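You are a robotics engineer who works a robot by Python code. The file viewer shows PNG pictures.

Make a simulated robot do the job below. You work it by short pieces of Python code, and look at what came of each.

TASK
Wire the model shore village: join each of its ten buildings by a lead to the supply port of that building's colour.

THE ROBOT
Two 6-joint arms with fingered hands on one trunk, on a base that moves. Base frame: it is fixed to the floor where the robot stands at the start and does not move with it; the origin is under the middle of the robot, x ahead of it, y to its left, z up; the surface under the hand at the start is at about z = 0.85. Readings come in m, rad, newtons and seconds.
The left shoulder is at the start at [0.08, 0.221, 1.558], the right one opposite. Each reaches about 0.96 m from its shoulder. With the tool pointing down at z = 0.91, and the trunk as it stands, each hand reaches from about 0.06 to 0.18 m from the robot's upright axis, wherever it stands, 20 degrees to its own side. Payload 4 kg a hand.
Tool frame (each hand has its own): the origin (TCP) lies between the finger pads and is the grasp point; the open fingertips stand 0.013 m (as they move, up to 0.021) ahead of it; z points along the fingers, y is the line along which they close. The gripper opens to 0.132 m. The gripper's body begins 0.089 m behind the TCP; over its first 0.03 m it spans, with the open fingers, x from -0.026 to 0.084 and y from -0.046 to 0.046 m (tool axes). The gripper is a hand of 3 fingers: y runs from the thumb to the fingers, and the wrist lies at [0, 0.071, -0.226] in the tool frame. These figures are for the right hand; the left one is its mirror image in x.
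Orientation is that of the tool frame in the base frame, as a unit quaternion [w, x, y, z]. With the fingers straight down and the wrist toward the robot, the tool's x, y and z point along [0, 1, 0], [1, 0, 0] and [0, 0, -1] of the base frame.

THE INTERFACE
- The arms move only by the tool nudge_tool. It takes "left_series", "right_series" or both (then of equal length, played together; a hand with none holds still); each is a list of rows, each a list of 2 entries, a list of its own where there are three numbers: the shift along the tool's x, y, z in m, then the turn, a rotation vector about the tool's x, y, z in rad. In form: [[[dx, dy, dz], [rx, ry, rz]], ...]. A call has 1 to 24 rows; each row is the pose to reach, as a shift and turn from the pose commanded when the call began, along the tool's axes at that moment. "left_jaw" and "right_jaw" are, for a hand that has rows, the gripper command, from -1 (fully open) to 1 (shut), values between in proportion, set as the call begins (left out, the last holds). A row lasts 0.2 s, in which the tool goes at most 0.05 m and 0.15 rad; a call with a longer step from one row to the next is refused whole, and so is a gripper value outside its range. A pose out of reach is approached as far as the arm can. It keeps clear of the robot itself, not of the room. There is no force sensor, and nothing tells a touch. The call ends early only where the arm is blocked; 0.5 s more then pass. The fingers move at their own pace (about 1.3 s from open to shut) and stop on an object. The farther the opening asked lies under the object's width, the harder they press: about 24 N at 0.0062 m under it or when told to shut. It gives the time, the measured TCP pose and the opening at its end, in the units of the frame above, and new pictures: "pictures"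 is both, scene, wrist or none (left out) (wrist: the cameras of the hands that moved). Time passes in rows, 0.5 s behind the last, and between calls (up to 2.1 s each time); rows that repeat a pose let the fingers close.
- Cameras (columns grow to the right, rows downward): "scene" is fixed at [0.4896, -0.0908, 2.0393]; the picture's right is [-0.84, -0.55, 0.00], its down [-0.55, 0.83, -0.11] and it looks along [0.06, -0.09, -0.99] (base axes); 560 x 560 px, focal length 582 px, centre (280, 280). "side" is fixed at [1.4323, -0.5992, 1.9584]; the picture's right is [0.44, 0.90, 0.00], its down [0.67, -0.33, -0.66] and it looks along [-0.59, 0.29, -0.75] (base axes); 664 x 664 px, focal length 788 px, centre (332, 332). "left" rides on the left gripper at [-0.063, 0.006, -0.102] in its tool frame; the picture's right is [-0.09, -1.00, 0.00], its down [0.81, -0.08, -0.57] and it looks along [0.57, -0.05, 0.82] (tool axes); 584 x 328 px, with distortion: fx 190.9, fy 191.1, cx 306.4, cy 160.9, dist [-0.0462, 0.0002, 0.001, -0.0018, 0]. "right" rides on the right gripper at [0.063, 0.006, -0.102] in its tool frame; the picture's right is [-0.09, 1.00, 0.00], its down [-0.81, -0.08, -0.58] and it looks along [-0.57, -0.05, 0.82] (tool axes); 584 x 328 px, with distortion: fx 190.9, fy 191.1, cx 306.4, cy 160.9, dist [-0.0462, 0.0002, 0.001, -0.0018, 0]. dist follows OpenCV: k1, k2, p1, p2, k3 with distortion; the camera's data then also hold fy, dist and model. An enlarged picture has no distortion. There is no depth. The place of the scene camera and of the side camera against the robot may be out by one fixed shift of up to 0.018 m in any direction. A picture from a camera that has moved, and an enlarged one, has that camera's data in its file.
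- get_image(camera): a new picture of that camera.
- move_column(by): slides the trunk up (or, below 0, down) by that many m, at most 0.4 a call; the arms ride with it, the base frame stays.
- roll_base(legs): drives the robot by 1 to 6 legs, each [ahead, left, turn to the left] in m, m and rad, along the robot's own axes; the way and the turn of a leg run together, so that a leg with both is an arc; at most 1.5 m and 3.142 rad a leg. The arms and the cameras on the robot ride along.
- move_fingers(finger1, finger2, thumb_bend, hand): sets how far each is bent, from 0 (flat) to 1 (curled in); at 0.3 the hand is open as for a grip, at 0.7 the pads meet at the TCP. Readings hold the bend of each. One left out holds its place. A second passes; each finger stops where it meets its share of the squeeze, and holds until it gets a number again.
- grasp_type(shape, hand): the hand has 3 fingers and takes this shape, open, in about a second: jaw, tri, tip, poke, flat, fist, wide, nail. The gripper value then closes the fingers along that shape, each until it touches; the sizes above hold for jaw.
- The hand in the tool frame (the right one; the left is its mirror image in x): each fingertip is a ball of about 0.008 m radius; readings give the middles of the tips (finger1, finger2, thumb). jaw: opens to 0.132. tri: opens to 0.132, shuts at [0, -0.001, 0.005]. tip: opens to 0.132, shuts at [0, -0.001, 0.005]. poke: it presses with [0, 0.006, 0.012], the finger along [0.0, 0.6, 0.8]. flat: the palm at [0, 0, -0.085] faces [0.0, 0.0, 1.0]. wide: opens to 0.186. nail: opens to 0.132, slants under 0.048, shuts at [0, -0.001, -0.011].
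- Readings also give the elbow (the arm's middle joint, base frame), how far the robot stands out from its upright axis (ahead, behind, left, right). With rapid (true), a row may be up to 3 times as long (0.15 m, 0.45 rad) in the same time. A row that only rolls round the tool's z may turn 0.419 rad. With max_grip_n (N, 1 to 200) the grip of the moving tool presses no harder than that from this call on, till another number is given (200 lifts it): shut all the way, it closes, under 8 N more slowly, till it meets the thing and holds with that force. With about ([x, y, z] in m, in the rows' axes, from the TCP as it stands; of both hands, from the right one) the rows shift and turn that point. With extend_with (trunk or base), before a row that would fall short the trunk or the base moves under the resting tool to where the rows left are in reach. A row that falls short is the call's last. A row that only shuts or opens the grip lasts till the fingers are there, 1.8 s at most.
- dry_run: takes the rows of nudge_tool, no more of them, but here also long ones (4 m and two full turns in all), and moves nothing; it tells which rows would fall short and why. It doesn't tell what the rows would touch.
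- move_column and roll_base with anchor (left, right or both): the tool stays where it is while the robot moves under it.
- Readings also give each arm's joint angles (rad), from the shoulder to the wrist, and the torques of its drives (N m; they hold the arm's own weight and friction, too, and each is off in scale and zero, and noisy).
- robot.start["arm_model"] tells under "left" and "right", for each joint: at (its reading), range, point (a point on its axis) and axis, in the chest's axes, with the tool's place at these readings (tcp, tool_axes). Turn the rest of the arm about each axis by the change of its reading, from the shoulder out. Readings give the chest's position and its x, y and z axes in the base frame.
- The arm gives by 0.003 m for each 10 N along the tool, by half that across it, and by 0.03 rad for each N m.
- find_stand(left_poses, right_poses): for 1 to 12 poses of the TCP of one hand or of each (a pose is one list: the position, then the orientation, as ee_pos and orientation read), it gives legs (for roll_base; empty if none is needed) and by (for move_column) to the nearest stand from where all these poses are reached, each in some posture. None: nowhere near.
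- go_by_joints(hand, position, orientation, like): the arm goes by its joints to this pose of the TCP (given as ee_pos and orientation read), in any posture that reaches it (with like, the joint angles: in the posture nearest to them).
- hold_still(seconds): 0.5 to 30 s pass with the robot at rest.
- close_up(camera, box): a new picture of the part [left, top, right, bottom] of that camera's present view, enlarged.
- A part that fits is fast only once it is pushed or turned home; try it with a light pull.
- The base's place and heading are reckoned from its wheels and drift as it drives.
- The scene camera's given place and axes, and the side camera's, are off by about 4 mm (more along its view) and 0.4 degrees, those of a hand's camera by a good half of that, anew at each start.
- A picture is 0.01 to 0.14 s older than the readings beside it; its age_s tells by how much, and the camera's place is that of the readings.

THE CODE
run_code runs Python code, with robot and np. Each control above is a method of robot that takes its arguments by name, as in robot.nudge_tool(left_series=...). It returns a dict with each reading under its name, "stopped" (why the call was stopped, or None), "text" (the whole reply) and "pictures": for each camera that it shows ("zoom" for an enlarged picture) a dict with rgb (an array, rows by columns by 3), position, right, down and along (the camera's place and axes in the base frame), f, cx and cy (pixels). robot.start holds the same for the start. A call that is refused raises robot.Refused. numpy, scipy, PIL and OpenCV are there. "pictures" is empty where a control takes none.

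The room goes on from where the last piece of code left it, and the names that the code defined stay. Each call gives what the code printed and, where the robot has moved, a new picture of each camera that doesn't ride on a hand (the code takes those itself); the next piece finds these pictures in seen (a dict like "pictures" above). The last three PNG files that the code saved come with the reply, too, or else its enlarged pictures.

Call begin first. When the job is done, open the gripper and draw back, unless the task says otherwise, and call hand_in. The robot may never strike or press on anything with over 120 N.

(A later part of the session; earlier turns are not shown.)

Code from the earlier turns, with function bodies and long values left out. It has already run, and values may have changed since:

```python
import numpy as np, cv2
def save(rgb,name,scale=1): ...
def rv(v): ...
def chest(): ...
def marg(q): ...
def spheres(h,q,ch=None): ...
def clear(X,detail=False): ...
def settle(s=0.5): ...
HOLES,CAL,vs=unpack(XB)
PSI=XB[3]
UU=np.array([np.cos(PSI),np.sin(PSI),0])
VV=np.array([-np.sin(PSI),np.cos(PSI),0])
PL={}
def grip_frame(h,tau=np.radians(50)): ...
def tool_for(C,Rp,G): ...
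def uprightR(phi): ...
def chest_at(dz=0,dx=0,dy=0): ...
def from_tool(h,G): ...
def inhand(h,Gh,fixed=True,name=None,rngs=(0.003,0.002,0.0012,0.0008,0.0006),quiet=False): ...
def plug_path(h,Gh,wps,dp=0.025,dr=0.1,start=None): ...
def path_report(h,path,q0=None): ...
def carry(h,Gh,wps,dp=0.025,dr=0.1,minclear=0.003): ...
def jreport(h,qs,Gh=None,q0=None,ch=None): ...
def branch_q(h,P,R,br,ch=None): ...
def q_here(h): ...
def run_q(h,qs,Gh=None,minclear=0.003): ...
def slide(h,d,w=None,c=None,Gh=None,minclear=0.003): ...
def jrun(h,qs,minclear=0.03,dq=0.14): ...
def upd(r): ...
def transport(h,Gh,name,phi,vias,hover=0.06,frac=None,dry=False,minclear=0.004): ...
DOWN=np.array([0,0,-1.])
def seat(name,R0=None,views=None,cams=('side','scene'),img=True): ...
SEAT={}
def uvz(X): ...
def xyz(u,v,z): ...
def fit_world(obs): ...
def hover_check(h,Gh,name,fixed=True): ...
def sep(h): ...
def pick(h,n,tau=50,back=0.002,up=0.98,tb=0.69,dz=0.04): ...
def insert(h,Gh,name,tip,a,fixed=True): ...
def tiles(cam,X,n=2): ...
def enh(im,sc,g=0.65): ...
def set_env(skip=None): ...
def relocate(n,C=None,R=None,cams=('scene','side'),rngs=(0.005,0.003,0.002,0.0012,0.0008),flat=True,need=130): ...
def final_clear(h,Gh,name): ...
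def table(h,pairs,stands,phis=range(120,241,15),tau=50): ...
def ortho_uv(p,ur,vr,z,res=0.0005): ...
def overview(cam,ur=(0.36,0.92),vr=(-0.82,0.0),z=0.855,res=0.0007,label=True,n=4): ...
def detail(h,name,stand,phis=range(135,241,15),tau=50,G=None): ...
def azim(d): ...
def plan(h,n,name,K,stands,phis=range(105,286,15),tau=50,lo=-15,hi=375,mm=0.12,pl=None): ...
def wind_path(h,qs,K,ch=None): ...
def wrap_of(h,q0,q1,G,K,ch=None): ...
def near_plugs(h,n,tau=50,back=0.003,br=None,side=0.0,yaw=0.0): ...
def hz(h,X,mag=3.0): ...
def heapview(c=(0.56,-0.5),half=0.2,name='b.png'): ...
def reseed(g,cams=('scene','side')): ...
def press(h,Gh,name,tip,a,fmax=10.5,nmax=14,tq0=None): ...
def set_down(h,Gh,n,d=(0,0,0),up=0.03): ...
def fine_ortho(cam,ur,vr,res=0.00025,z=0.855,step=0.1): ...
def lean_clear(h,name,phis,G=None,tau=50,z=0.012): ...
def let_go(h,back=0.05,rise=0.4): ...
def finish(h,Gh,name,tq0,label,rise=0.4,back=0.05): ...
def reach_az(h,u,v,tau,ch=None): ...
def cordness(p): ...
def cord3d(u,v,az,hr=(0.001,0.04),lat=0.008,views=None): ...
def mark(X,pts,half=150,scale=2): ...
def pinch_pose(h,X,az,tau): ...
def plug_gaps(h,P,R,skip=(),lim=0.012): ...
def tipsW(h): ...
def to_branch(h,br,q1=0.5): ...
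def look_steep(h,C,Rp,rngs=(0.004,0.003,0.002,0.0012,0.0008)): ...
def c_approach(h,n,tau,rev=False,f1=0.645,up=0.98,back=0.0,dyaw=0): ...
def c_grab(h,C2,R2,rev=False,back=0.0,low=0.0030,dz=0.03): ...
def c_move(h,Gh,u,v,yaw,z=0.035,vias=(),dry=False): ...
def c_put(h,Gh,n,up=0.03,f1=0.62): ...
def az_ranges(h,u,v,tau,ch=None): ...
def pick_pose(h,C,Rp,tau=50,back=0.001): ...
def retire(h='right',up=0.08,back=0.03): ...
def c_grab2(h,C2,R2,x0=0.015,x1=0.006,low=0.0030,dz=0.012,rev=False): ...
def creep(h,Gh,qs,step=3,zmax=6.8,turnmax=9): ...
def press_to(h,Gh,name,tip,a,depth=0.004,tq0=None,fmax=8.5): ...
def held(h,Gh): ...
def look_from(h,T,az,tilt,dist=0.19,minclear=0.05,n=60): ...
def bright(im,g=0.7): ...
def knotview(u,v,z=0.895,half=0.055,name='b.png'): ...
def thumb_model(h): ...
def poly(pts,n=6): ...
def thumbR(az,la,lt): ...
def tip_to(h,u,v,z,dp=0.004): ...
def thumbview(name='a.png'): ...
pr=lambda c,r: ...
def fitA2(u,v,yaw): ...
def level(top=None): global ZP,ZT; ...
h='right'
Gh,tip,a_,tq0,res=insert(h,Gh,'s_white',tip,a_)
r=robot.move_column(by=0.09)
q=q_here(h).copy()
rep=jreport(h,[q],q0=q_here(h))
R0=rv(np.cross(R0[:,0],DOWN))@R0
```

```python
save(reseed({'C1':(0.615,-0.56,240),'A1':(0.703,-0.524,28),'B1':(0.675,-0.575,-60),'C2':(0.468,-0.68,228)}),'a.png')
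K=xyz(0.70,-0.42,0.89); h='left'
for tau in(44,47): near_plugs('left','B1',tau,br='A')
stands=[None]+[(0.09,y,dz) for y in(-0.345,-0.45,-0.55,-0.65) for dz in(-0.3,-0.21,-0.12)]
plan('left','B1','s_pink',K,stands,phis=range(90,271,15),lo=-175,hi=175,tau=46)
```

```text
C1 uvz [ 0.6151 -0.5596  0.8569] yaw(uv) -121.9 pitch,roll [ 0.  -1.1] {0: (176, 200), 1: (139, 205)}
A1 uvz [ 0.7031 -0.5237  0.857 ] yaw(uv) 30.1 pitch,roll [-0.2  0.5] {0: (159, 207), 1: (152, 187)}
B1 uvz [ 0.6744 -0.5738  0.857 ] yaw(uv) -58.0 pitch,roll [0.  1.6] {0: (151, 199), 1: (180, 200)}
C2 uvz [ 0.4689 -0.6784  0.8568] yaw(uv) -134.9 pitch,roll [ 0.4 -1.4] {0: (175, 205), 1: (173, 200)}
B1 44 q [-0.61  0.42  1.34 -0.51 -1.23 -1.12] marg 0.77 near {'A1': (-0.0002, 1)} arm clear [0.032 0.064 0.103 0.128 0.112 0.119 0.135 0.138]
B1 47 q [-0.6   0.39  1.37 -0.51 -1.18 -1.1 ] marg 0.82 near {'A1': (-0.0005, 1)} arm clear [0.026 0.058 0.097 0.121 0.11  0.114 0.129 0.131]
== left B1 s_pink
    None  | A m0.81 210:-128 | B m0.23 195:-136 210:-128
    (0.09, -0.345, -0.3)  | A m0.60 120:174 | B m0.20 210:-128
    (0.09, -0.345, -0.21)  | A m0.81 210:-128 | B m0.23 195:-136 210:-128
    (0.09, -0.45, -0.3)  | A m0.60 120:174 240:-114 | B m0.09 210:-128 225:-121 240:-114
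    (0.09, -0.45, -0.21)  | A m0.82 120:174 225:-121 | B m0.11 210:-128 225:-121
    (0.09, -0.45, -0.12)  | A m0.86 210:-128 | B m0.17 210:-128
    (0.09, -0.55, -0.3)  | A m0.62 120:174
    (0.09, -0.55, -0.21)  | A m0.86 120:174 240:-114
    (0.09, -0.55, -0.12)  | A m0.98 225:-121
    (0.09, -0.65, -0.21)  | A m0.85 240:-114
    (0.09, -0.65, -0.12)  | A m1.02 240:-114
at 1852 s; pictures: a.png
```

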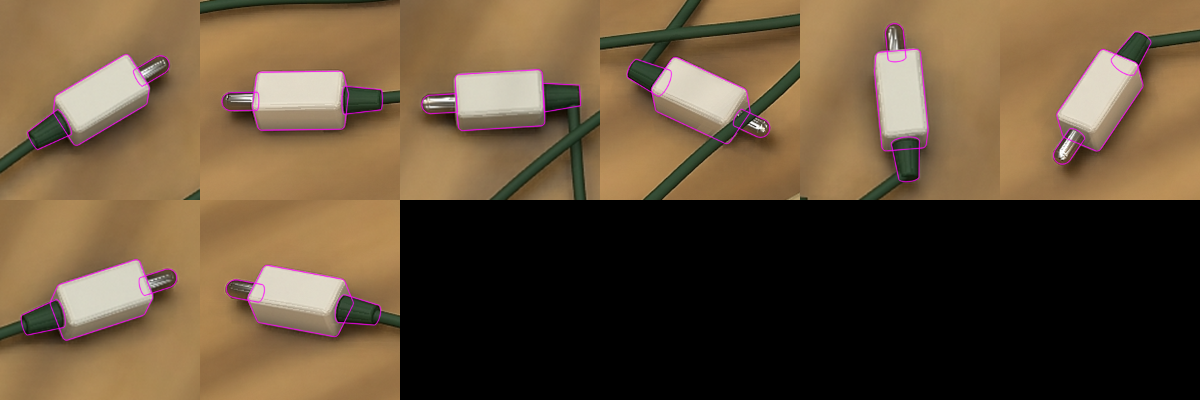

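```python
detail('left','s_pink',None,range(195,226,5),tau=45)
for dz in(-0.17,-0.25): print(dz); detail('left','s_pink',(0.0911,-0.3425,dz),range(200,226,5),tau=45)
```

```text
195 | A [-0.61  0.64  0.94 -0.7  -0.47 -3.13] m-0.12 | B [-0.61  0.64  0.94  2.44  0.47  0.02] m0.43 {}
  200 | A [-0.63  0.68  0.85 -0.89 -0.52 -2.91] m0.09 | B [-0.63  0.68  0.85  2.25  0.52  0.23] m0.40 {}
  205 | A [-0.65  0.74  0.75 -1.05 -0.58 -2.72] m0.28 | B [-0.65  0.74  0.75  2.09  0.58  0.42] m0.30 {}
  210 | A [-0.66  0.83  0.59 -1.2  -0.64 -2.53] m0.14 | B [-0.66  0.83  0.59  1.95  0.64  0.61] m0.14 {}
  215 none none
  220 none none
  225 none none
-0.17
  200 | A [-0.64  0.73  0.65 -1.16 -0.44 -2.61] m0.20 | B [-0.64  0.73  0.65  1.98  0.44  0.53] m0.20 {}
  205 | A [-0.66  0.82  0.47 -1.35 -0.51 -2.37] m0.02 | B [-0.66  0.82  0.47  1.79  0.51  0.77] m0.02 {}
  210 none none
  215 none none
  220 none none
  225 none none
-0.25
  200 | A [-0.64  0.67  0.99 -0.75 -0.61 -3.07] m-0.07 | B [-0.64  0.67  0.99  2.39  0.61  0.07] m0.47 {}
  205 | A [-0.66  0.72  0.9  -0.9  -0.66 -2.9 ] m0.10 | B [-0.66  0.72  0.9   2.24  0.66  0.24] m0.45 {}
  210 | A [-0.68  0.79  0.79 -1.03 -0.71 -2.74] m0.26 | B [-0.68  0.79  0.79  2.12  0.71  0.4 ] m0.34 {}
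  215 | A [-0.69  0.87  0.63 -1.14 -0.77 -2.58] m0.18 | B [-0.69  0.87  0.63  2.    0.77  0.56] m0.18 {}
  220 | A [-0.7   1.02  0.33 -1.3  -0.81 -2.33] m-0.12 | B [-0.7   1.02  0.33  1.84  0.81  0.81] m-0.12 {}
  225 none none
at 1852 s; pictures: none, as the robot has not moved
```

```python
def window(h,name,st,tau,br,phis):
    ch=chest_at(st[2],st[0],st[1]); G=grip_frame(h,np.radians(tau)); out=[]
    for ph in phis:
        qq=[branch_q(h,*tool_for(HOLES[name]+[0,0,z],uprightR(np.radians(ph)+PSI),G),br,ch) for z in(0.011,0.06)]
        if all(x is not None and marg(x)>0.1 and abs(x[4])>0.35 for x in qq) and np.abs(qq[0]-qq[1]).max()<0.8 and clear(spheres(h,qq[0],ch))[13:].min()>0.015: out.append(ph)
    return (out[0],out[-1]) if out else None
for dz in(-0.21,-0.26,-0.30,-0.33):
    print(dz,[(tau,window('left','s_pink',(0.0911,-0.3425,dz),tau,'A',range(190,240,2))) for tau in(38,45,52)], 'B',window('left','s_pink',(0.0911,-0.3425,dz),45,'B',range(186,240,2)))
    q=branch_q('left',*pick_pose('left',*PL['B1'],46,0.003),'A',chest_at(dz,0.0911,-0.3425)); print('   pick',np.round(q,2),np.round(clear(spheres('left',q,chest_at(dz,0.0911,-0.3425)))[16:].min(),3))
```

```text
-0.21 [(38, (202, 206)), (45, (206, 210)), (52, (190, 212))] B (192, 210)
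   pick [-0.62  0.4   1.36 -0.51 -1.2  -1.1 ] 0.099
-0.26 [(38, (208, 214)), (45, (190, 218)), (52, (190, 220))] B (192, 218)
   pick [-0.62  0.42  1.47 -0.49 -1.32 -1.17] 0.067
-0.3 [(38, (190, 220)), (45, (190, 222)), (52, (190, 224))] B (194, 222)
   pick [-0.62  0.45  1.55 -0.48 -1.41 -1.22] 0.035
-0.33 [(38, (190, 222)), (45, (190, 224)), (52, (190, 226))] B (196, 224)
   pick [-0.62  0.48  1.59 -0.47 -1.48 -1.25] 0.012
at 1852 s; pictures: none, as the robot has not moved
```

```python
ch=chest_at(-0.28,0.0911,-0.3425)
for hh in('left','right'): print(hh,np.round(clear(spheres(hh,q_here(hh),ch)).min(),3))
r=robot.move_column(by=-0.07); upd(r); settle(); print(chest()[0])
h='left'; q=branch_q(h,*pick_pose(h,*PL['B1'],46,0.003),'A'); print(np.round(uvz(spheres(h,q)[16:,:3]),2).tolist(),np.round(spheres(h,q)[16:,3],3))
Gh=pick(h,'B1',tau=46,back=0.004,up=1.03,dz=0.05); print(sep(h))
```

```text
left 0.073
right 0.074
[ 0.0911 -0.3444  1.2784]
[[0.59, -0.48, 0.99], [0.55, -0.48, 1.05], [0.3, -0.27, 0.96], [0.36, -0.32, 0.98], [0.42, -0.38, 1.0], [0.48, -0.43, 1.02], [0.2, -0.18, 1.17], [0.25, -0.22, 1.07]] [0.045 0.072 0.075 0.06  0.05  0.055 0.06  0.06 ]
approach: fit-map [-0.2  1.3  0.1] [-2.2  1.5 -0.4] {0: (98, 125)} thumb [-5.5 19.  16.1]
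  last step [-1.6 -1.7 -2.4] {0: (102, 131)}
  left over [-1.3 -0.4 -0.4] {0: (105, 130)}
  closed [-0.0114  0.0104  0.0013  0.     -0.0121  0.0018] [0.7, 1.0, 0.67] 0.0252
inhand [-6.2 -1.   8.7] turn vs last [-0.4 -1.1 -5.2] tips [ -3.7 -13.    5.2] [-5.5 12.1  5.7] {0: (71, 88)} O [0. 0. 0.] axis [ 0.533 -0.846  0.031]
  lifted [-0.0114  0.0104  0.0013  0.     -0.0121  0.0018] 0.0252
inhand [-7.4 -1.2  6.8] turn vs last [5.6 1.3 1.4] tips [ -2.1 -11.9   5.8] [-3.2 13.2  3.8] {0: (71, 87), 1: (24, 30), 2: (100, 126)} O [-0.2 -0.9  0.1] axis [ 0.554 -0.832  0.009]
0.0252
at 1878 s; pictures: scene, side, a.png
```

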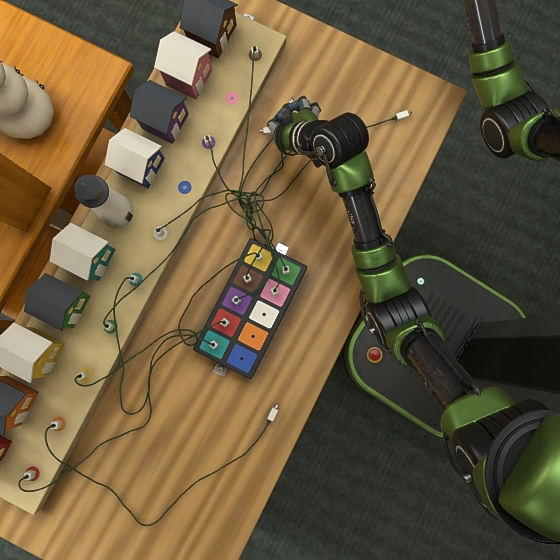

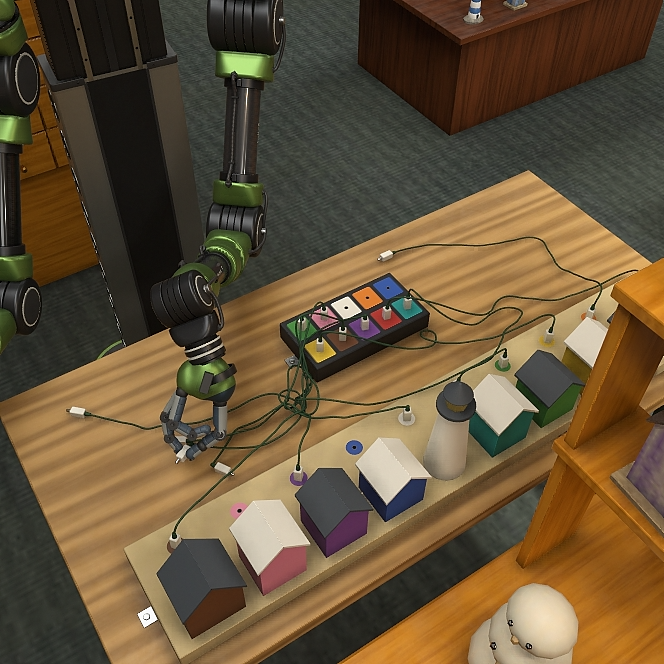

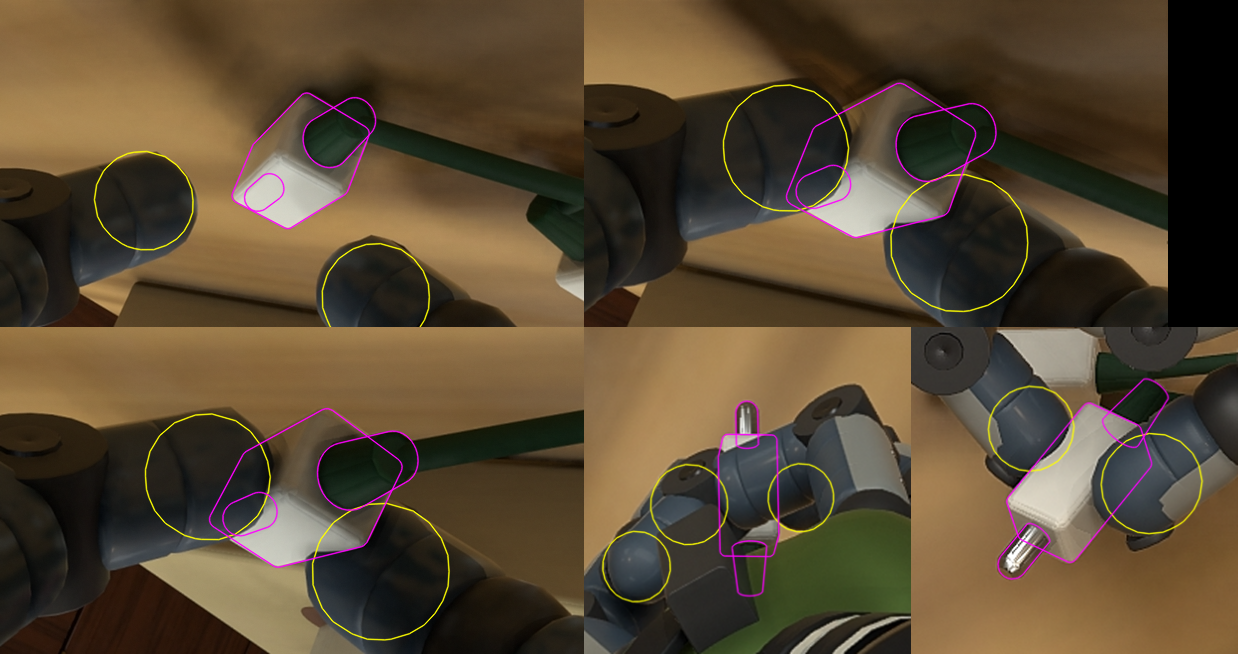

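```python
qs=transport(h,Gh,'s_pink',216,[(0.695,-0.55,0.945),(0.73,-0.535,0.955),(0.765,-0.53,0.952)],frac=[0.4,0.95,1.0],hover=0.055,dry=True)
print(np.round(wind_path(h,qs,K)[::3]))
k=len(qs)-2; run_q(h,qs[:k],Gh); settle(); Gh,inf=inhand(h,Gh); save(inf['im'],'a.png'); print(np.round(uvz(from_tool(h,Gh)[0]),3),sep(h)); heapview((0.72,-0.45),0.16)
```

```text
transport True {'n': 24, 'margin': 0.325, 'clear': (0.0277, 'houses', 2), 'plug': 0.0325, 'armarm': 0.15, 'minq5': 0.92} [-0.69  0.87  0.84 -1.06 -0.92 -2.68]
[  22.    6.  -10.  -26.  -43.  -63.  -84. -108.]
inhand [-7.9 -1.2  6.3] turn vs last [-0.6  1.1  0.8] tips [ -1.6 -11.7   5.6] [-2.4 13.5  3.9] {0: (80, 102), 1: (99, 119), 2: (109, 134)} O [ 0.1 -0.1  0.7] axis [ 0.145 -0.107 -0.984]
[ 0.764 -0.531  0.951] 0.0252
at 1883 s; pictures: scene, side, a.png, b.png
```

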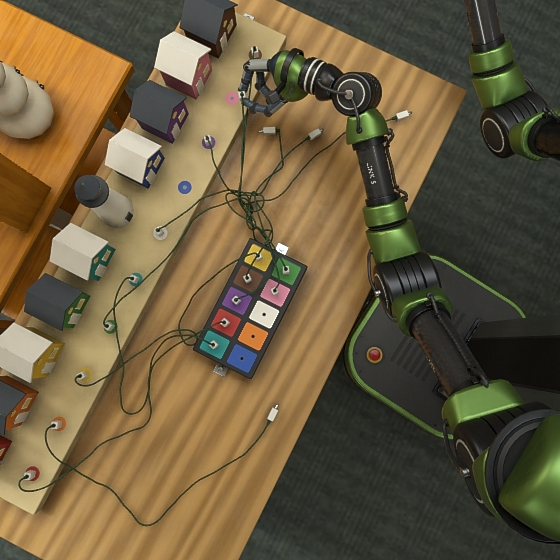

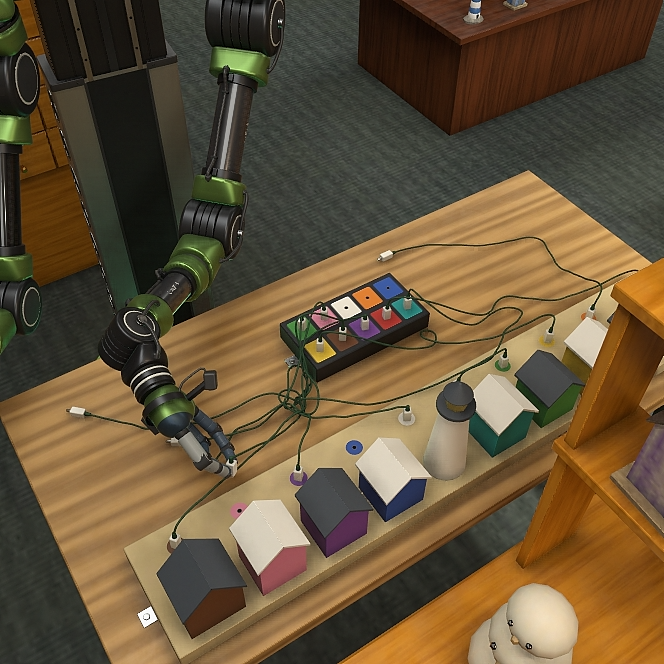

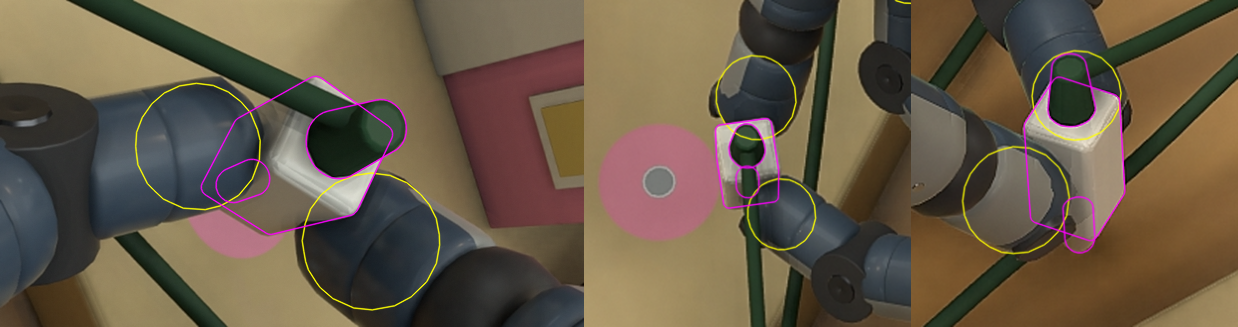

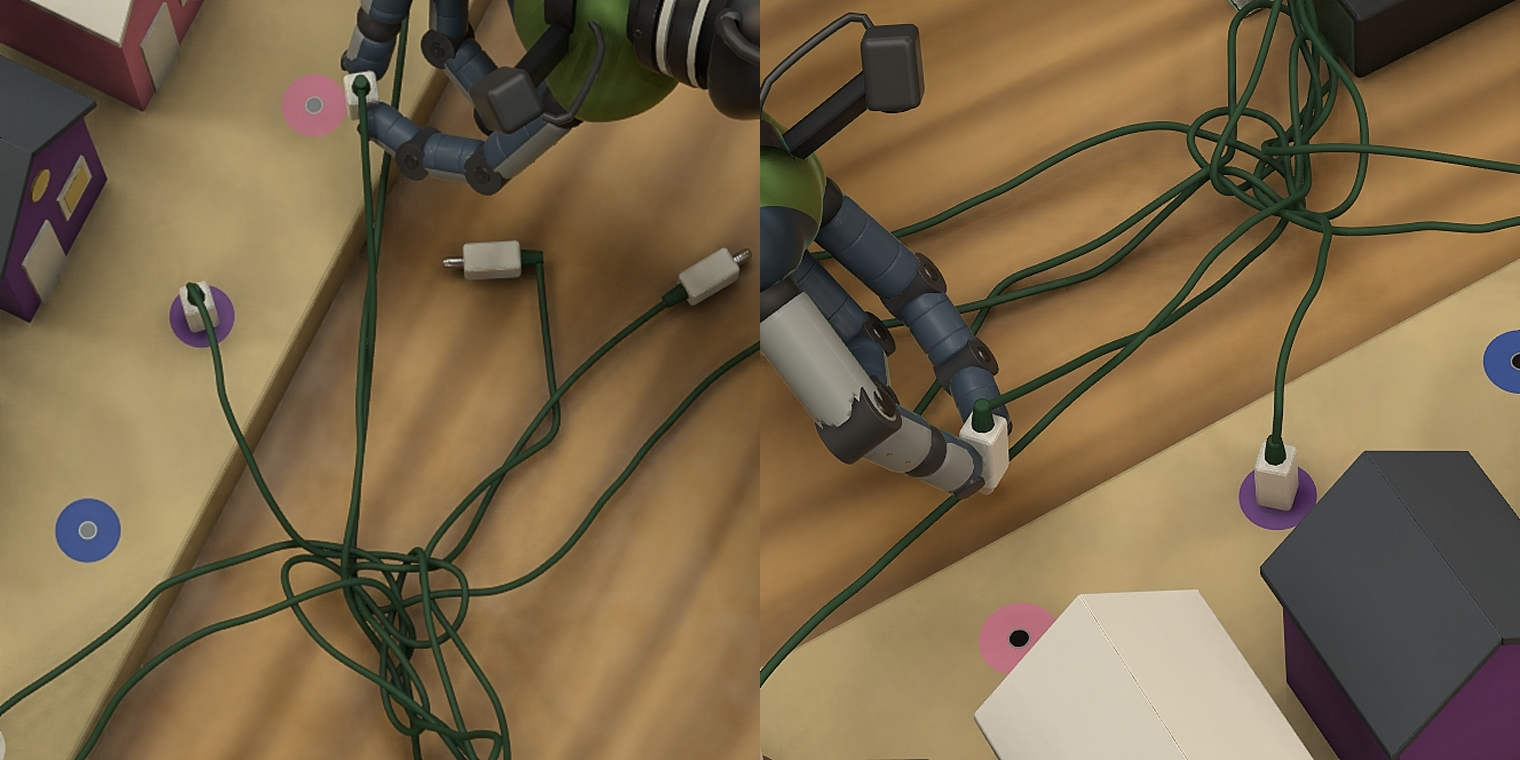

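```python
Ru=uprightR(np.radians(216)+PSI); T=HOLES['s_pink']+[0,0,0.055]
print(path_report(h,plug_path(h,Gh,[(T,Ru)])))
carry(h,Gh,[(T,Ru)],dp=0.012); settle()
Gh,tip,a_=hover_check(h,Gh,'s_pink'); final_clear(h,Gh,'s_pink'); heapview((0.72,-0.45),0.16)
```

```text
{'ok': True, 'margin': 0.284, 'jump': 0.2, 'clear': (0.0276, 'houses', 2), 'n': 2, 'minq5': 0.92, 'minq3': 0.84, 'qend': array([-0.6822,  0.8691,  0.8439, -1.015 , -0.9231, -2.7176])}
inhand [-7.7 -1.1  6.8] turn vs last [ 0.3 -0.2  0.4] tips [ -2.2 -11.7   5.9] [-2.9 13.4  4.1] {0: (76, 84), 1: (83, 113), 2: (103, 121)} O [ 0.1 -0.7  1.1] axis [ 0.004 -0.005 -1.   ]
pin tip mm [ 1.3  -0.43 33.65] tilt deg [-0.4 -0.2] reg [ 0.5 -0.6  0.7 -0.8  0.  -1. ] {'s_pink': 57, 's_purple': 49, 's_brown': 33} sd [0.17 0.1  0.1 ]
final clearance {'board': (0.0022, 6), 'houses': (0.0271, 2)} marg 0.25
at 1885 s; pictures: scene, side, a.png, b.png
```

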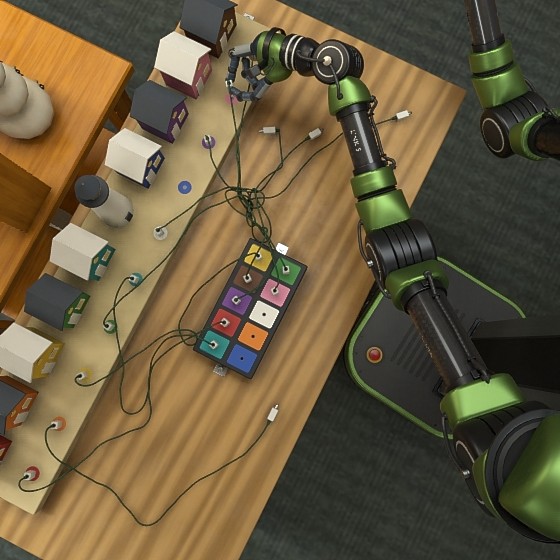

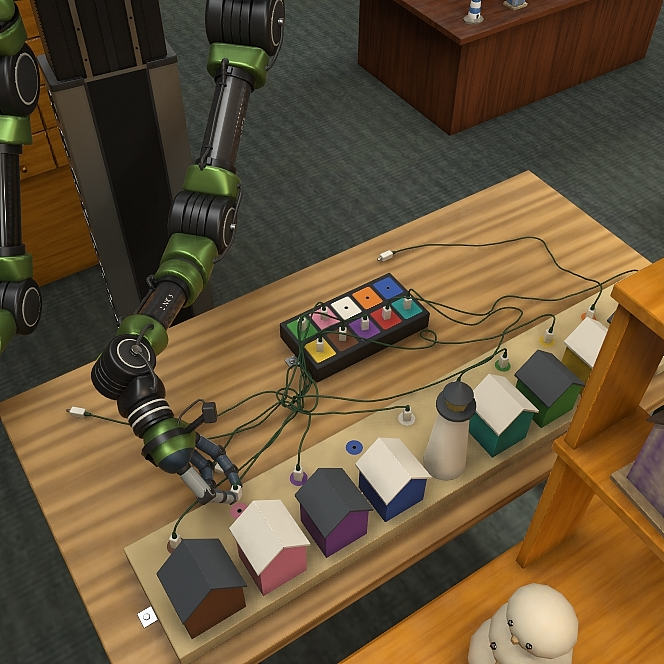

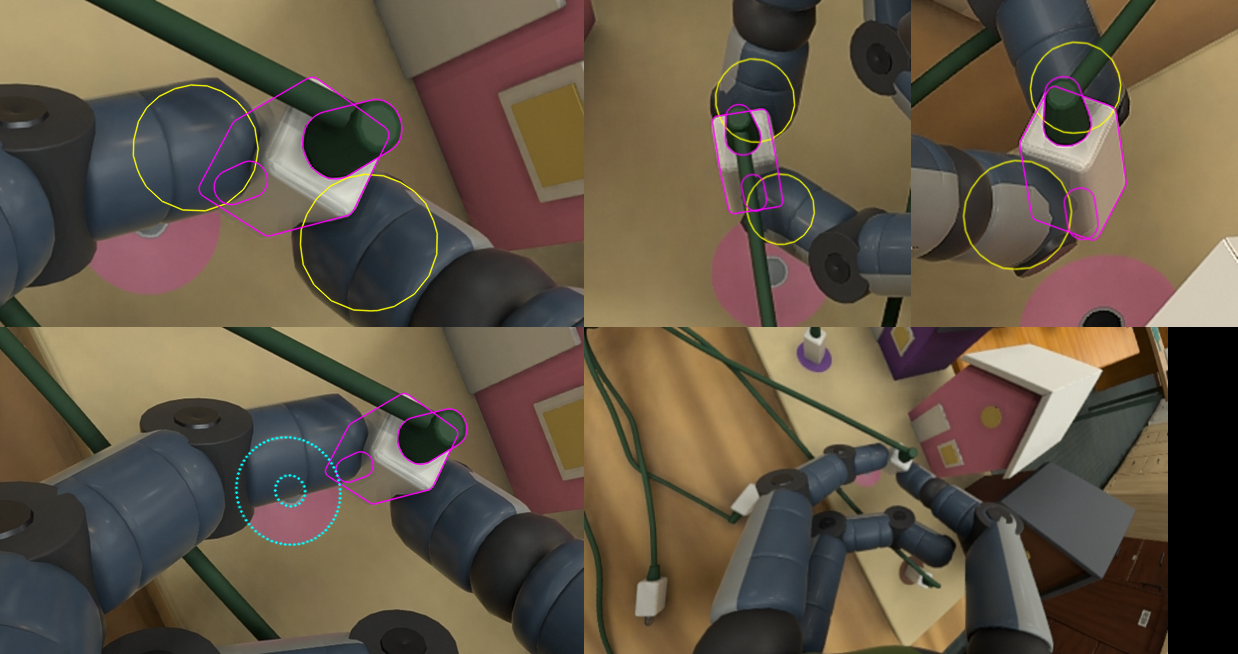

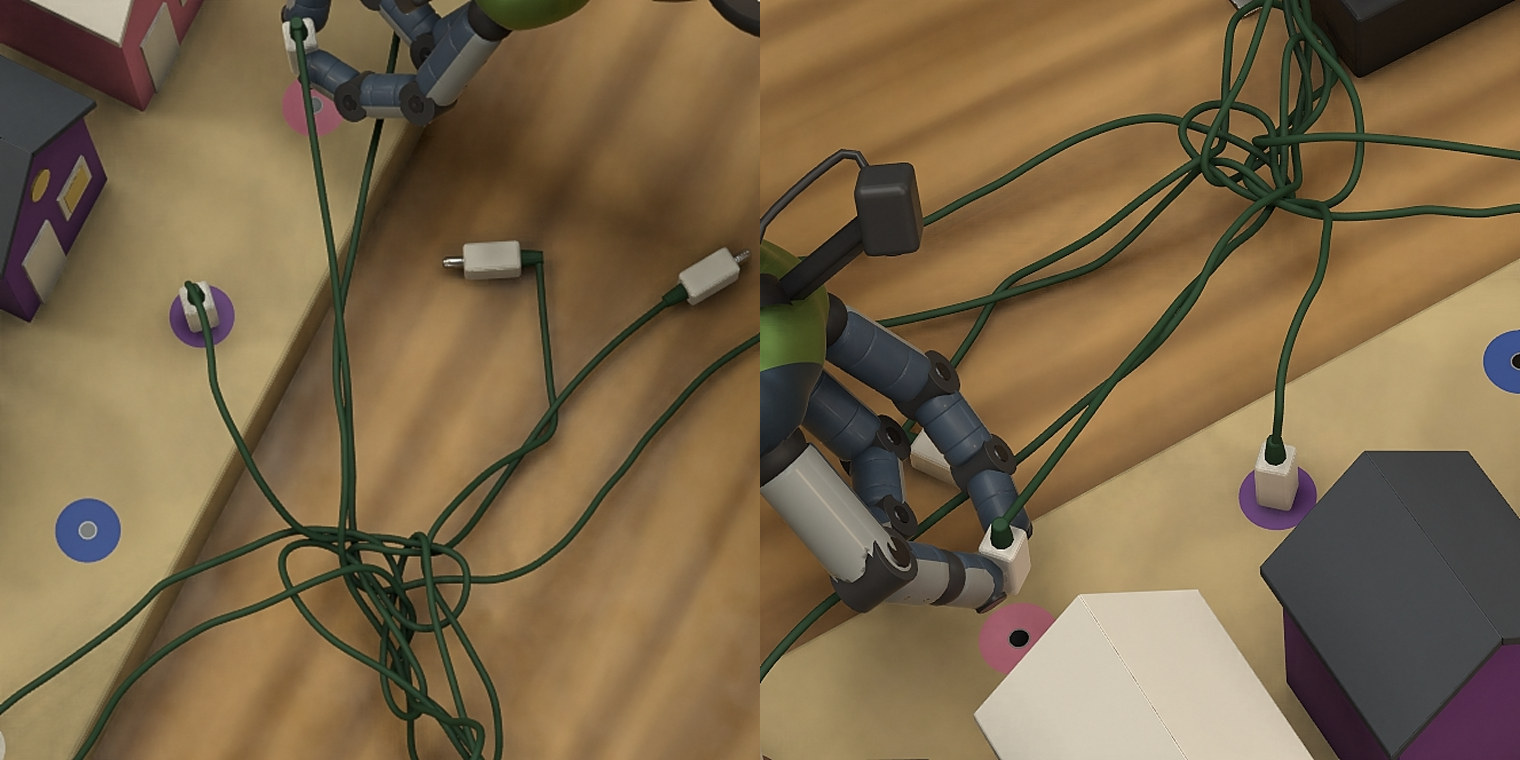

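```python
Gh,tip,a_,tq0,res=insert(h,Gh,'s_pink',tip,a_); print(res)
r=seat('s_pink',from_tool(h,Gh)[1]); save(r,'b.png')
```

```text
8mm tip [-0.33 -0.01  8.82] tilt [-0.3 -0. ] reg 89 fit 259 f [ -2.1 -11.6   5.9] th [-2.6 13.5  3.6]
  2mm tip [-1.76  0.55  2.1 ] tilt [-2.  -0.1] reg 82 fit 76 f [ -1.6 -11.6   5.4] th [-2.7 13.6  3.6]
  2mm tip [-0.17  0.07  2.11] tilt [-0.  -0.2] reg 83 fit 78 f [ -1.6 -11.6   5.4] th [-2.6 13.6  3.6]
   0 F [ 0.4 -0.2 -0.5] tip [-0.45 -0.12 -0.01] tilt [-1.2 -1.3] reg 76 fit 78 f [ -1.5 -11.5   5.2] th [-2.6 13.6  3.7] 0.0252
   1 F [ 0.5 -0.5  1.8] tip [ 0.05 -0.29 -2.06] tilt [-1.2 -1.5] reg 69 fit 76 f [ -2.  -11.9   5.5] th [-3.  13.3  3.9] 0.0252
   2 F [0.5 0.1 3.4] tip [-0.37 -0.22 -2.64] tilt [0.  1.2] reg 56 fit 81 f [ -0.6 -11.7   5.1] th [-2.  13.5  3.5] 0.0252
   3 F [-1.9 -0.   5.7] tip [ 0.02 -0.26 -4.48] tilt [-0.7  1.5] reg 61 fit 79 f [ -0.3 -11.8   5.2] th [-2.1 13.3  3.5] 0.0252
   4 F [-1.2 -0.8  8.2] tip [-0.32 -0.14 -4.54] tilt [-0.4  1.5] reg 55 fit 74 f [ -0.1 -12.1   5. ] th [-1.8 13.1  3.6] 0.0252
   5 F [-1.  -0.5  5.4] tip [ 0.56 -0.59 -7.67] tilt [-1.9 -1.5] reg 64 fit 81 f [ -0.2 -11.9   4.1] th [ 3.2 12.3  2.2] 0.0245
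   6 F [-0.1  1.   7.1] tip [ 0.18 -0.39 -6.77] tilt [-0.1 -0.1] reg 59 fit 82 f [  0.6 -11.7   3.9] th [ 4.3 12.4  1.4] 0.0245
   -> slid
  unloaded [ 2.1 -2.2  1.3]
  regrip shift [1.8 0.4 7.8]
  again [-0.5  0.1  0. ] {0: (112, 137)} tilt [-0.4 -1.2]
  closed [-0.0119  0.0134  0.0037  0.     -0.0087  0.0026] [0.68, 1.0, 0.71] 0.0251
   tip [-0.26 -0.25 -5.72] tilt [ 3.5 -2. ] reg 69 fit 87 f [ -3.4 -12.    1.1] th [-3.4 13.1  1. ]
   0 F [0.1 0.  2.1] tip [-0.63  0.18 -9.61] tilt [-1.3 -0.3] reg 70 fit 89 f [ -5.1 -12.    1.8] th [-4.7 12.8  1. ] 0.0248
   1 F [2.  0.6 4.2] tip [-0.39 -0.16 -6.1 ] tilt [2.3 1.6] reg 64 fit 88 f [ -0.9 -11.5  -0.2] th [-1.6 12.6 -0.4] 0.0241
   2 F [1.2 0.8 7. ] tip [-0.31 -0.22 -6.57] tilt [1.8 1.3] reg 65 fit 83 f [ -0.9 -11.4  -0.1] th [-1.6 12.6 -0.6] 0.0241
   3 F [ 2.2 -0.1  7.8] tip [-0.12 -0.16 -9.26] tilt [0.9 0.2] reg 64 fit 86 f [ -1.2 -11.6  -0. ] th [-1.8 12.5 -0.5] 0.0241
   4 F [ 0.3  1.4 10.3] tip [-0.29 -0.14 -9.38] tilt [-0.5  0.1] reg 61 fit 87 f [ -0.8 -11.5   0. ] th [-1.7 12.6 -0.5] 0.0241
   5 F [ 0.9  0.6 12.2] tip [-0.39 -0.13 -9.29] tilt [-0.5 -0.3] reg 64 fit 89 f [ -1.6 -11.3   1.1] th [-1.3 12.6 -0.6] 0.0239
   -> home
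home
s_pink centre height 12.47 lowest edge 0.4 tilt 0.7 xy [-0.1  0. ] {0: (87, 114), 1: (77, 111)}
at 1916 s; pictures: scene, side, a.png, b.png
```

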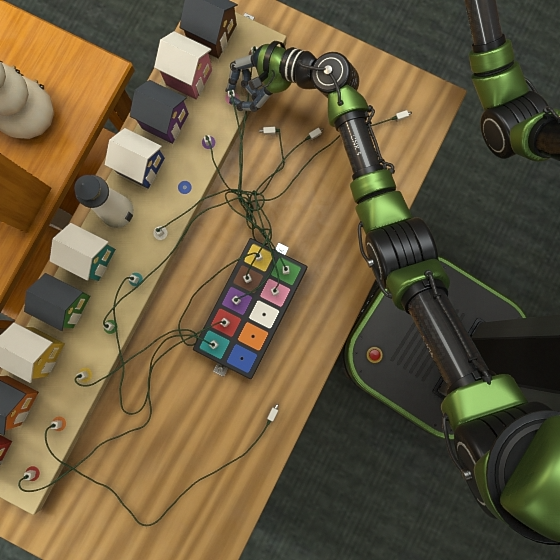

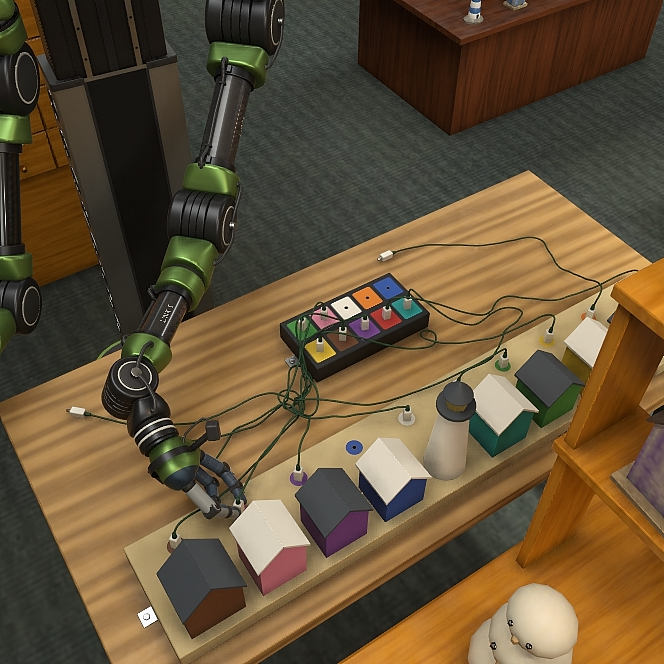

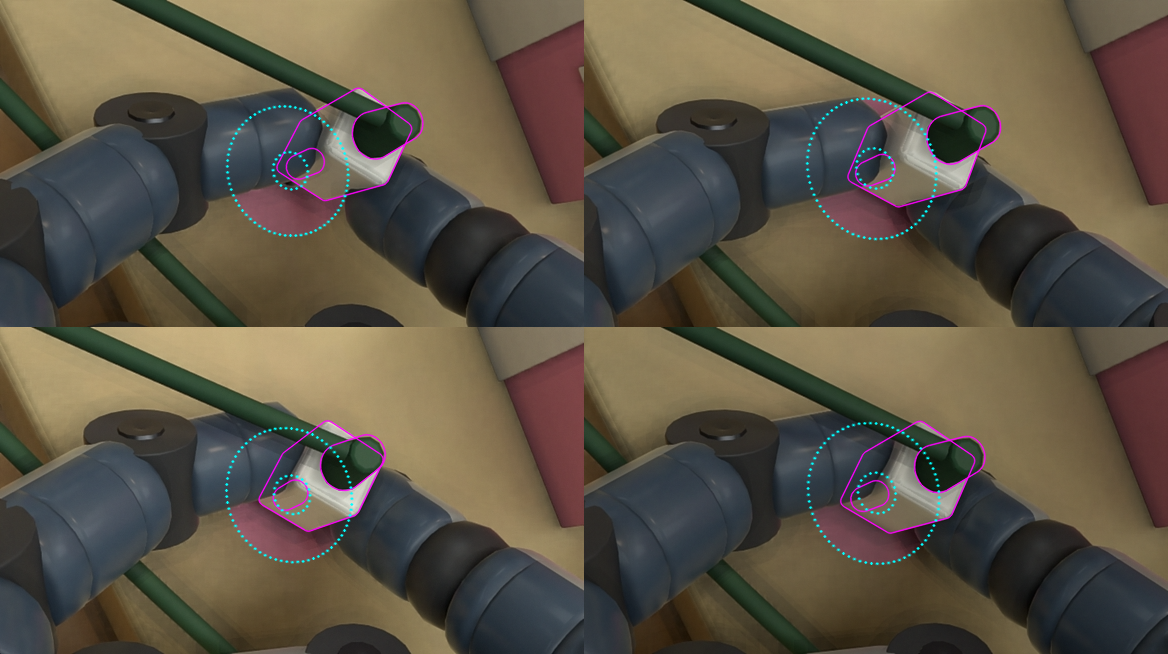

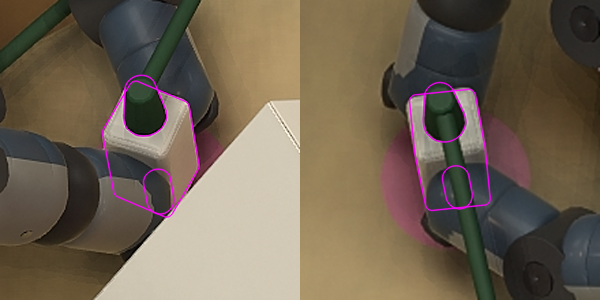

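```python
r=finish(h,Gh,'s_pink',tq0,'B1',rise=0.6); heapview((0.76,-0.55),0.12)
save(r,'a.png')
```

```text
unloaded [ 1.4 -0.3  0.5]
  pull [ 0.6 -1.5 -1.7] tip [ 0.   -0.23 -9.91] tilt [-0.5 -0.7] reg 69 fit 83 f [ -3.3 -11.3   0.2] th [-1.4 12.8 -1.3]
  reg [-0.6  0.3  0.3] {'s_pink': 111, 's_purple': 24, 's_brown': 20}
s_pink centre height 10.89 lowest edge -1.28 tilt 1.3 xy [0.7 0.4] {0: (85, 117)}
at 1927 s; pictures: scene, side, b.png, a.png
```

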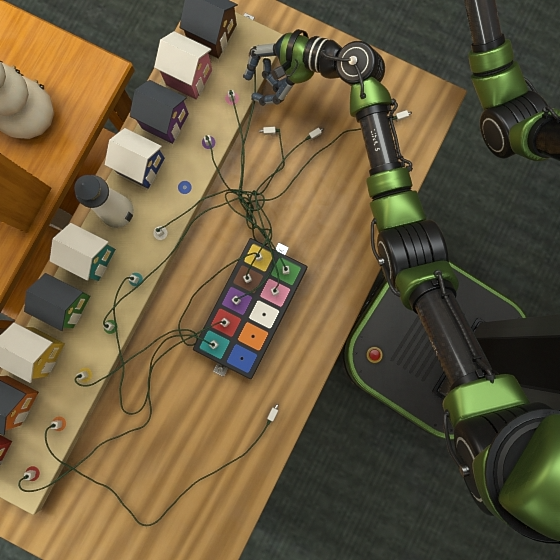

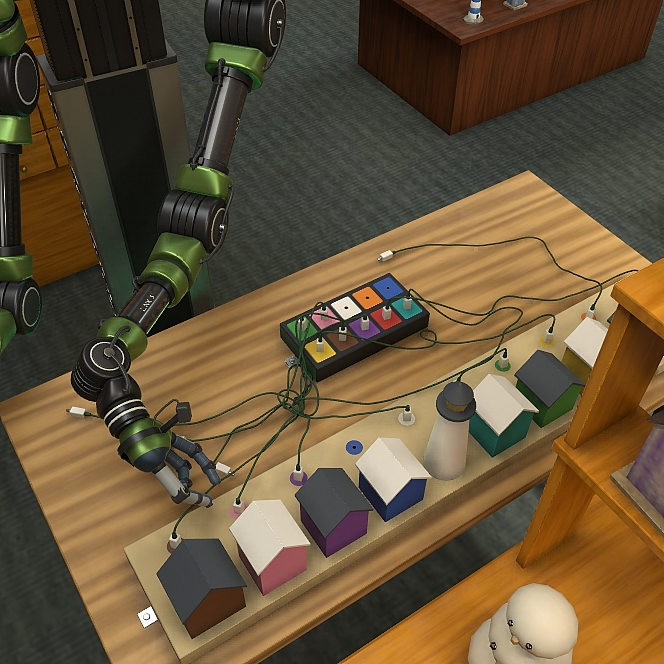

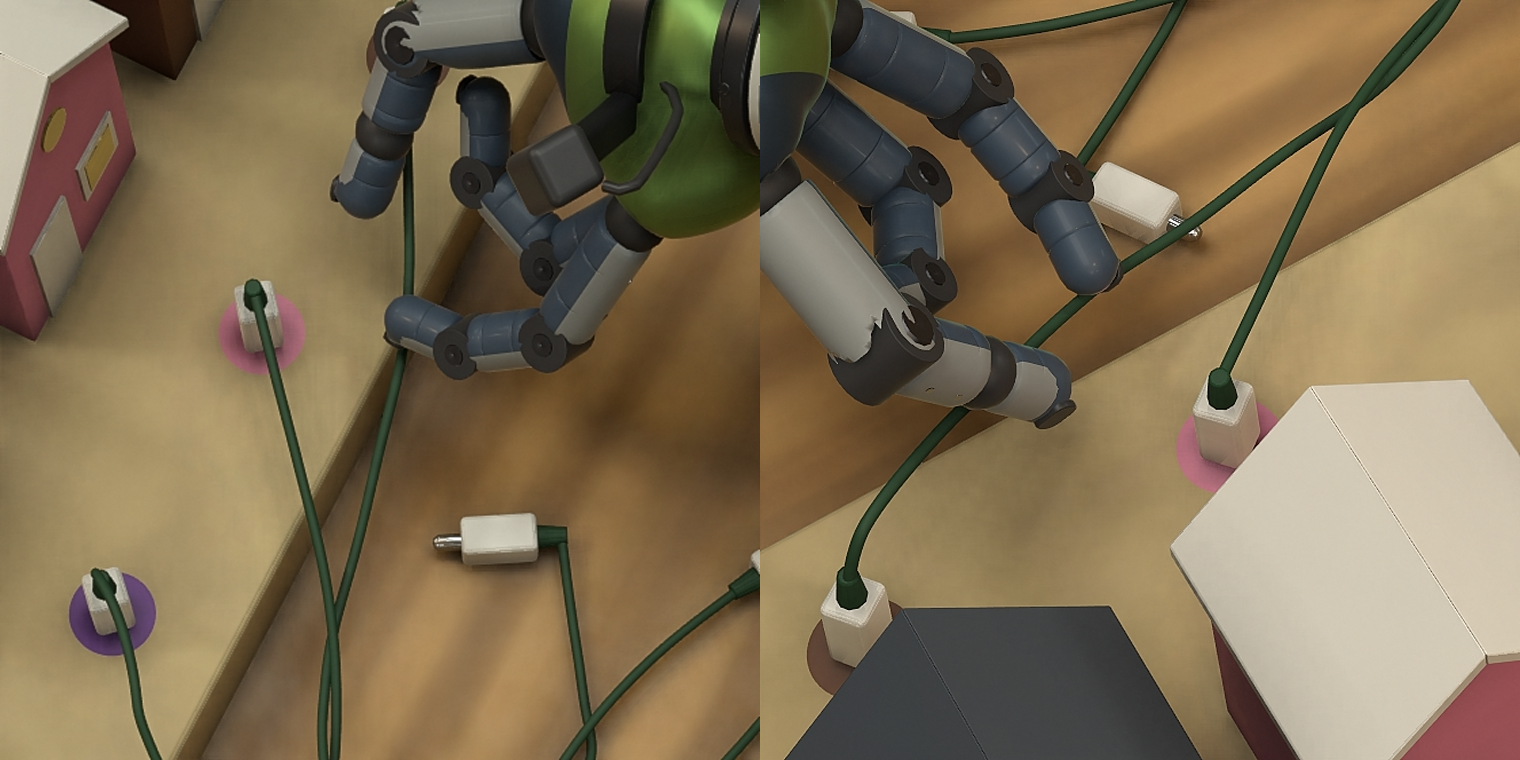

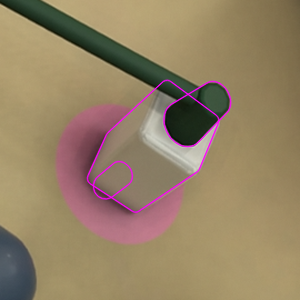

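```python
slide(h,np.array([0,0,0.09])-0.03*UU-0.04*VV); settle()
def upR(n):
    R0=SEAT[n][1]; return rv(np.cross(R0[:,0],DOWN))@R0
seat('s_pink',upR('s_pink'))
save(reseed({'C1':(0.615,-0.562,240),'A1':(0.703,-0.524,30)}),'b.png')
K=xyz(0.66,-0.385,0.91)
for tau in(46,): near_plugs('left','C1',tau,br='A')
plan('left','C1','s_blue',K,[None,(0.091,-0.344,-0.21)],phis=range(105,256,10),lo=-185,hi=185,tau=46)
detail('left','s_blue',None,range(115,186,10),tau=46)
save(fine_ortho('scene',(0.52,0.82),(-0.62,-0.20),res=0.00033),'a.png')
```

```text
s_pink centre height 12.23 lowest edge 0.08 tilt 1.1 xy [0.1 0.1] {0: (107, 135), 1: (101, 122)}
C1 uvz [ 0.6148 -0.5609  0.8569] yaw(uv) -121.9 pitch,roll [ 0.1 -2. ] {0: (178, 202), 1: (97, 130)}
A1 uvz [ 0.7031 -0.5237  0.8569] yaw(uv) 30.3 pitch,roll [-0.4  0.5] {0: (159, 204), 1: (164, 196)}
C1 46 q [-0.39  0.52  1.37  0.42 -1.26 -2.49] marg 0.52 near {} arm clear [0.028 0.06  0.099 0.112 0.052 0.074 0.061 0.087]
== left C1 s_blue
    None  | A m0.52 115:125 125:130 135:136 145:142 155:148 165:155 175:162 185:169 195:176 205:184 245:-149
    (0.091, -0.344, -0.21)  | A m0.45 115:125 125:130 135:136 145:142 155:148 165:155 175:162 185:169 195:176 205:184 235:-155 245:-149
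  115 | A [ 0.12  0.74  0.96  1.23 -1.84  0.88] m0.17 | B [ 0.12  0.74  0.96 -1.91  1.84 -2.26] m0.17 {'houses': (0.0123, 17), 's_white': (0.0184, 12)}
  125 | A [ 0.11  0.62  1.17  1.23 -1.7   1.03] m0.31 | B [ 0.11  0.62  1.17 -1.91  1.7  -2.11] m0.31 {}
  135 | A [ 0.08  0.53  1.33  1.19 -1.54  1.16] m0.47 | B [ 0.08  0.53  1.33 -1.95  1.54 -1.98] m0.47 {}
  145 | A [ 0.05  0.45  1.46  1.11 -1.38  1.29] m0.63 | B [ 0.05  0.45  1.46 -2.03  1.38 -1.86] m0.63 {}
  155 | A [-0.    0.38  1.56  0.99 -1.21  1.43] m0.79 | B [-0.    0.38  1.56 -2.15  1.21 -1.72] m0.71 {}
  165 | A [-0.06  0.34  1.63  0.84 -1.06  1.59] m0.94 | B [-0.06  0.34  1.63 -2.31  1.06 -1.55] m0.56 {}
  175 | A [-0.13  0.31  1.66  0.63 -0.92  1.8 ] m0.90 | B [-0.13  0.31  1.66 -2.52  0.92 -1.34] m0.35 {}
  185 | A [-0.2   0.31  1.67  0.36 -0.81  2.06] m0.90 | B [-0.2   0.31  1.67 -2.79  0.81 -1.08] m0.08 {}
at 1929 s; pictures: scene, side, b.png, a.png
```

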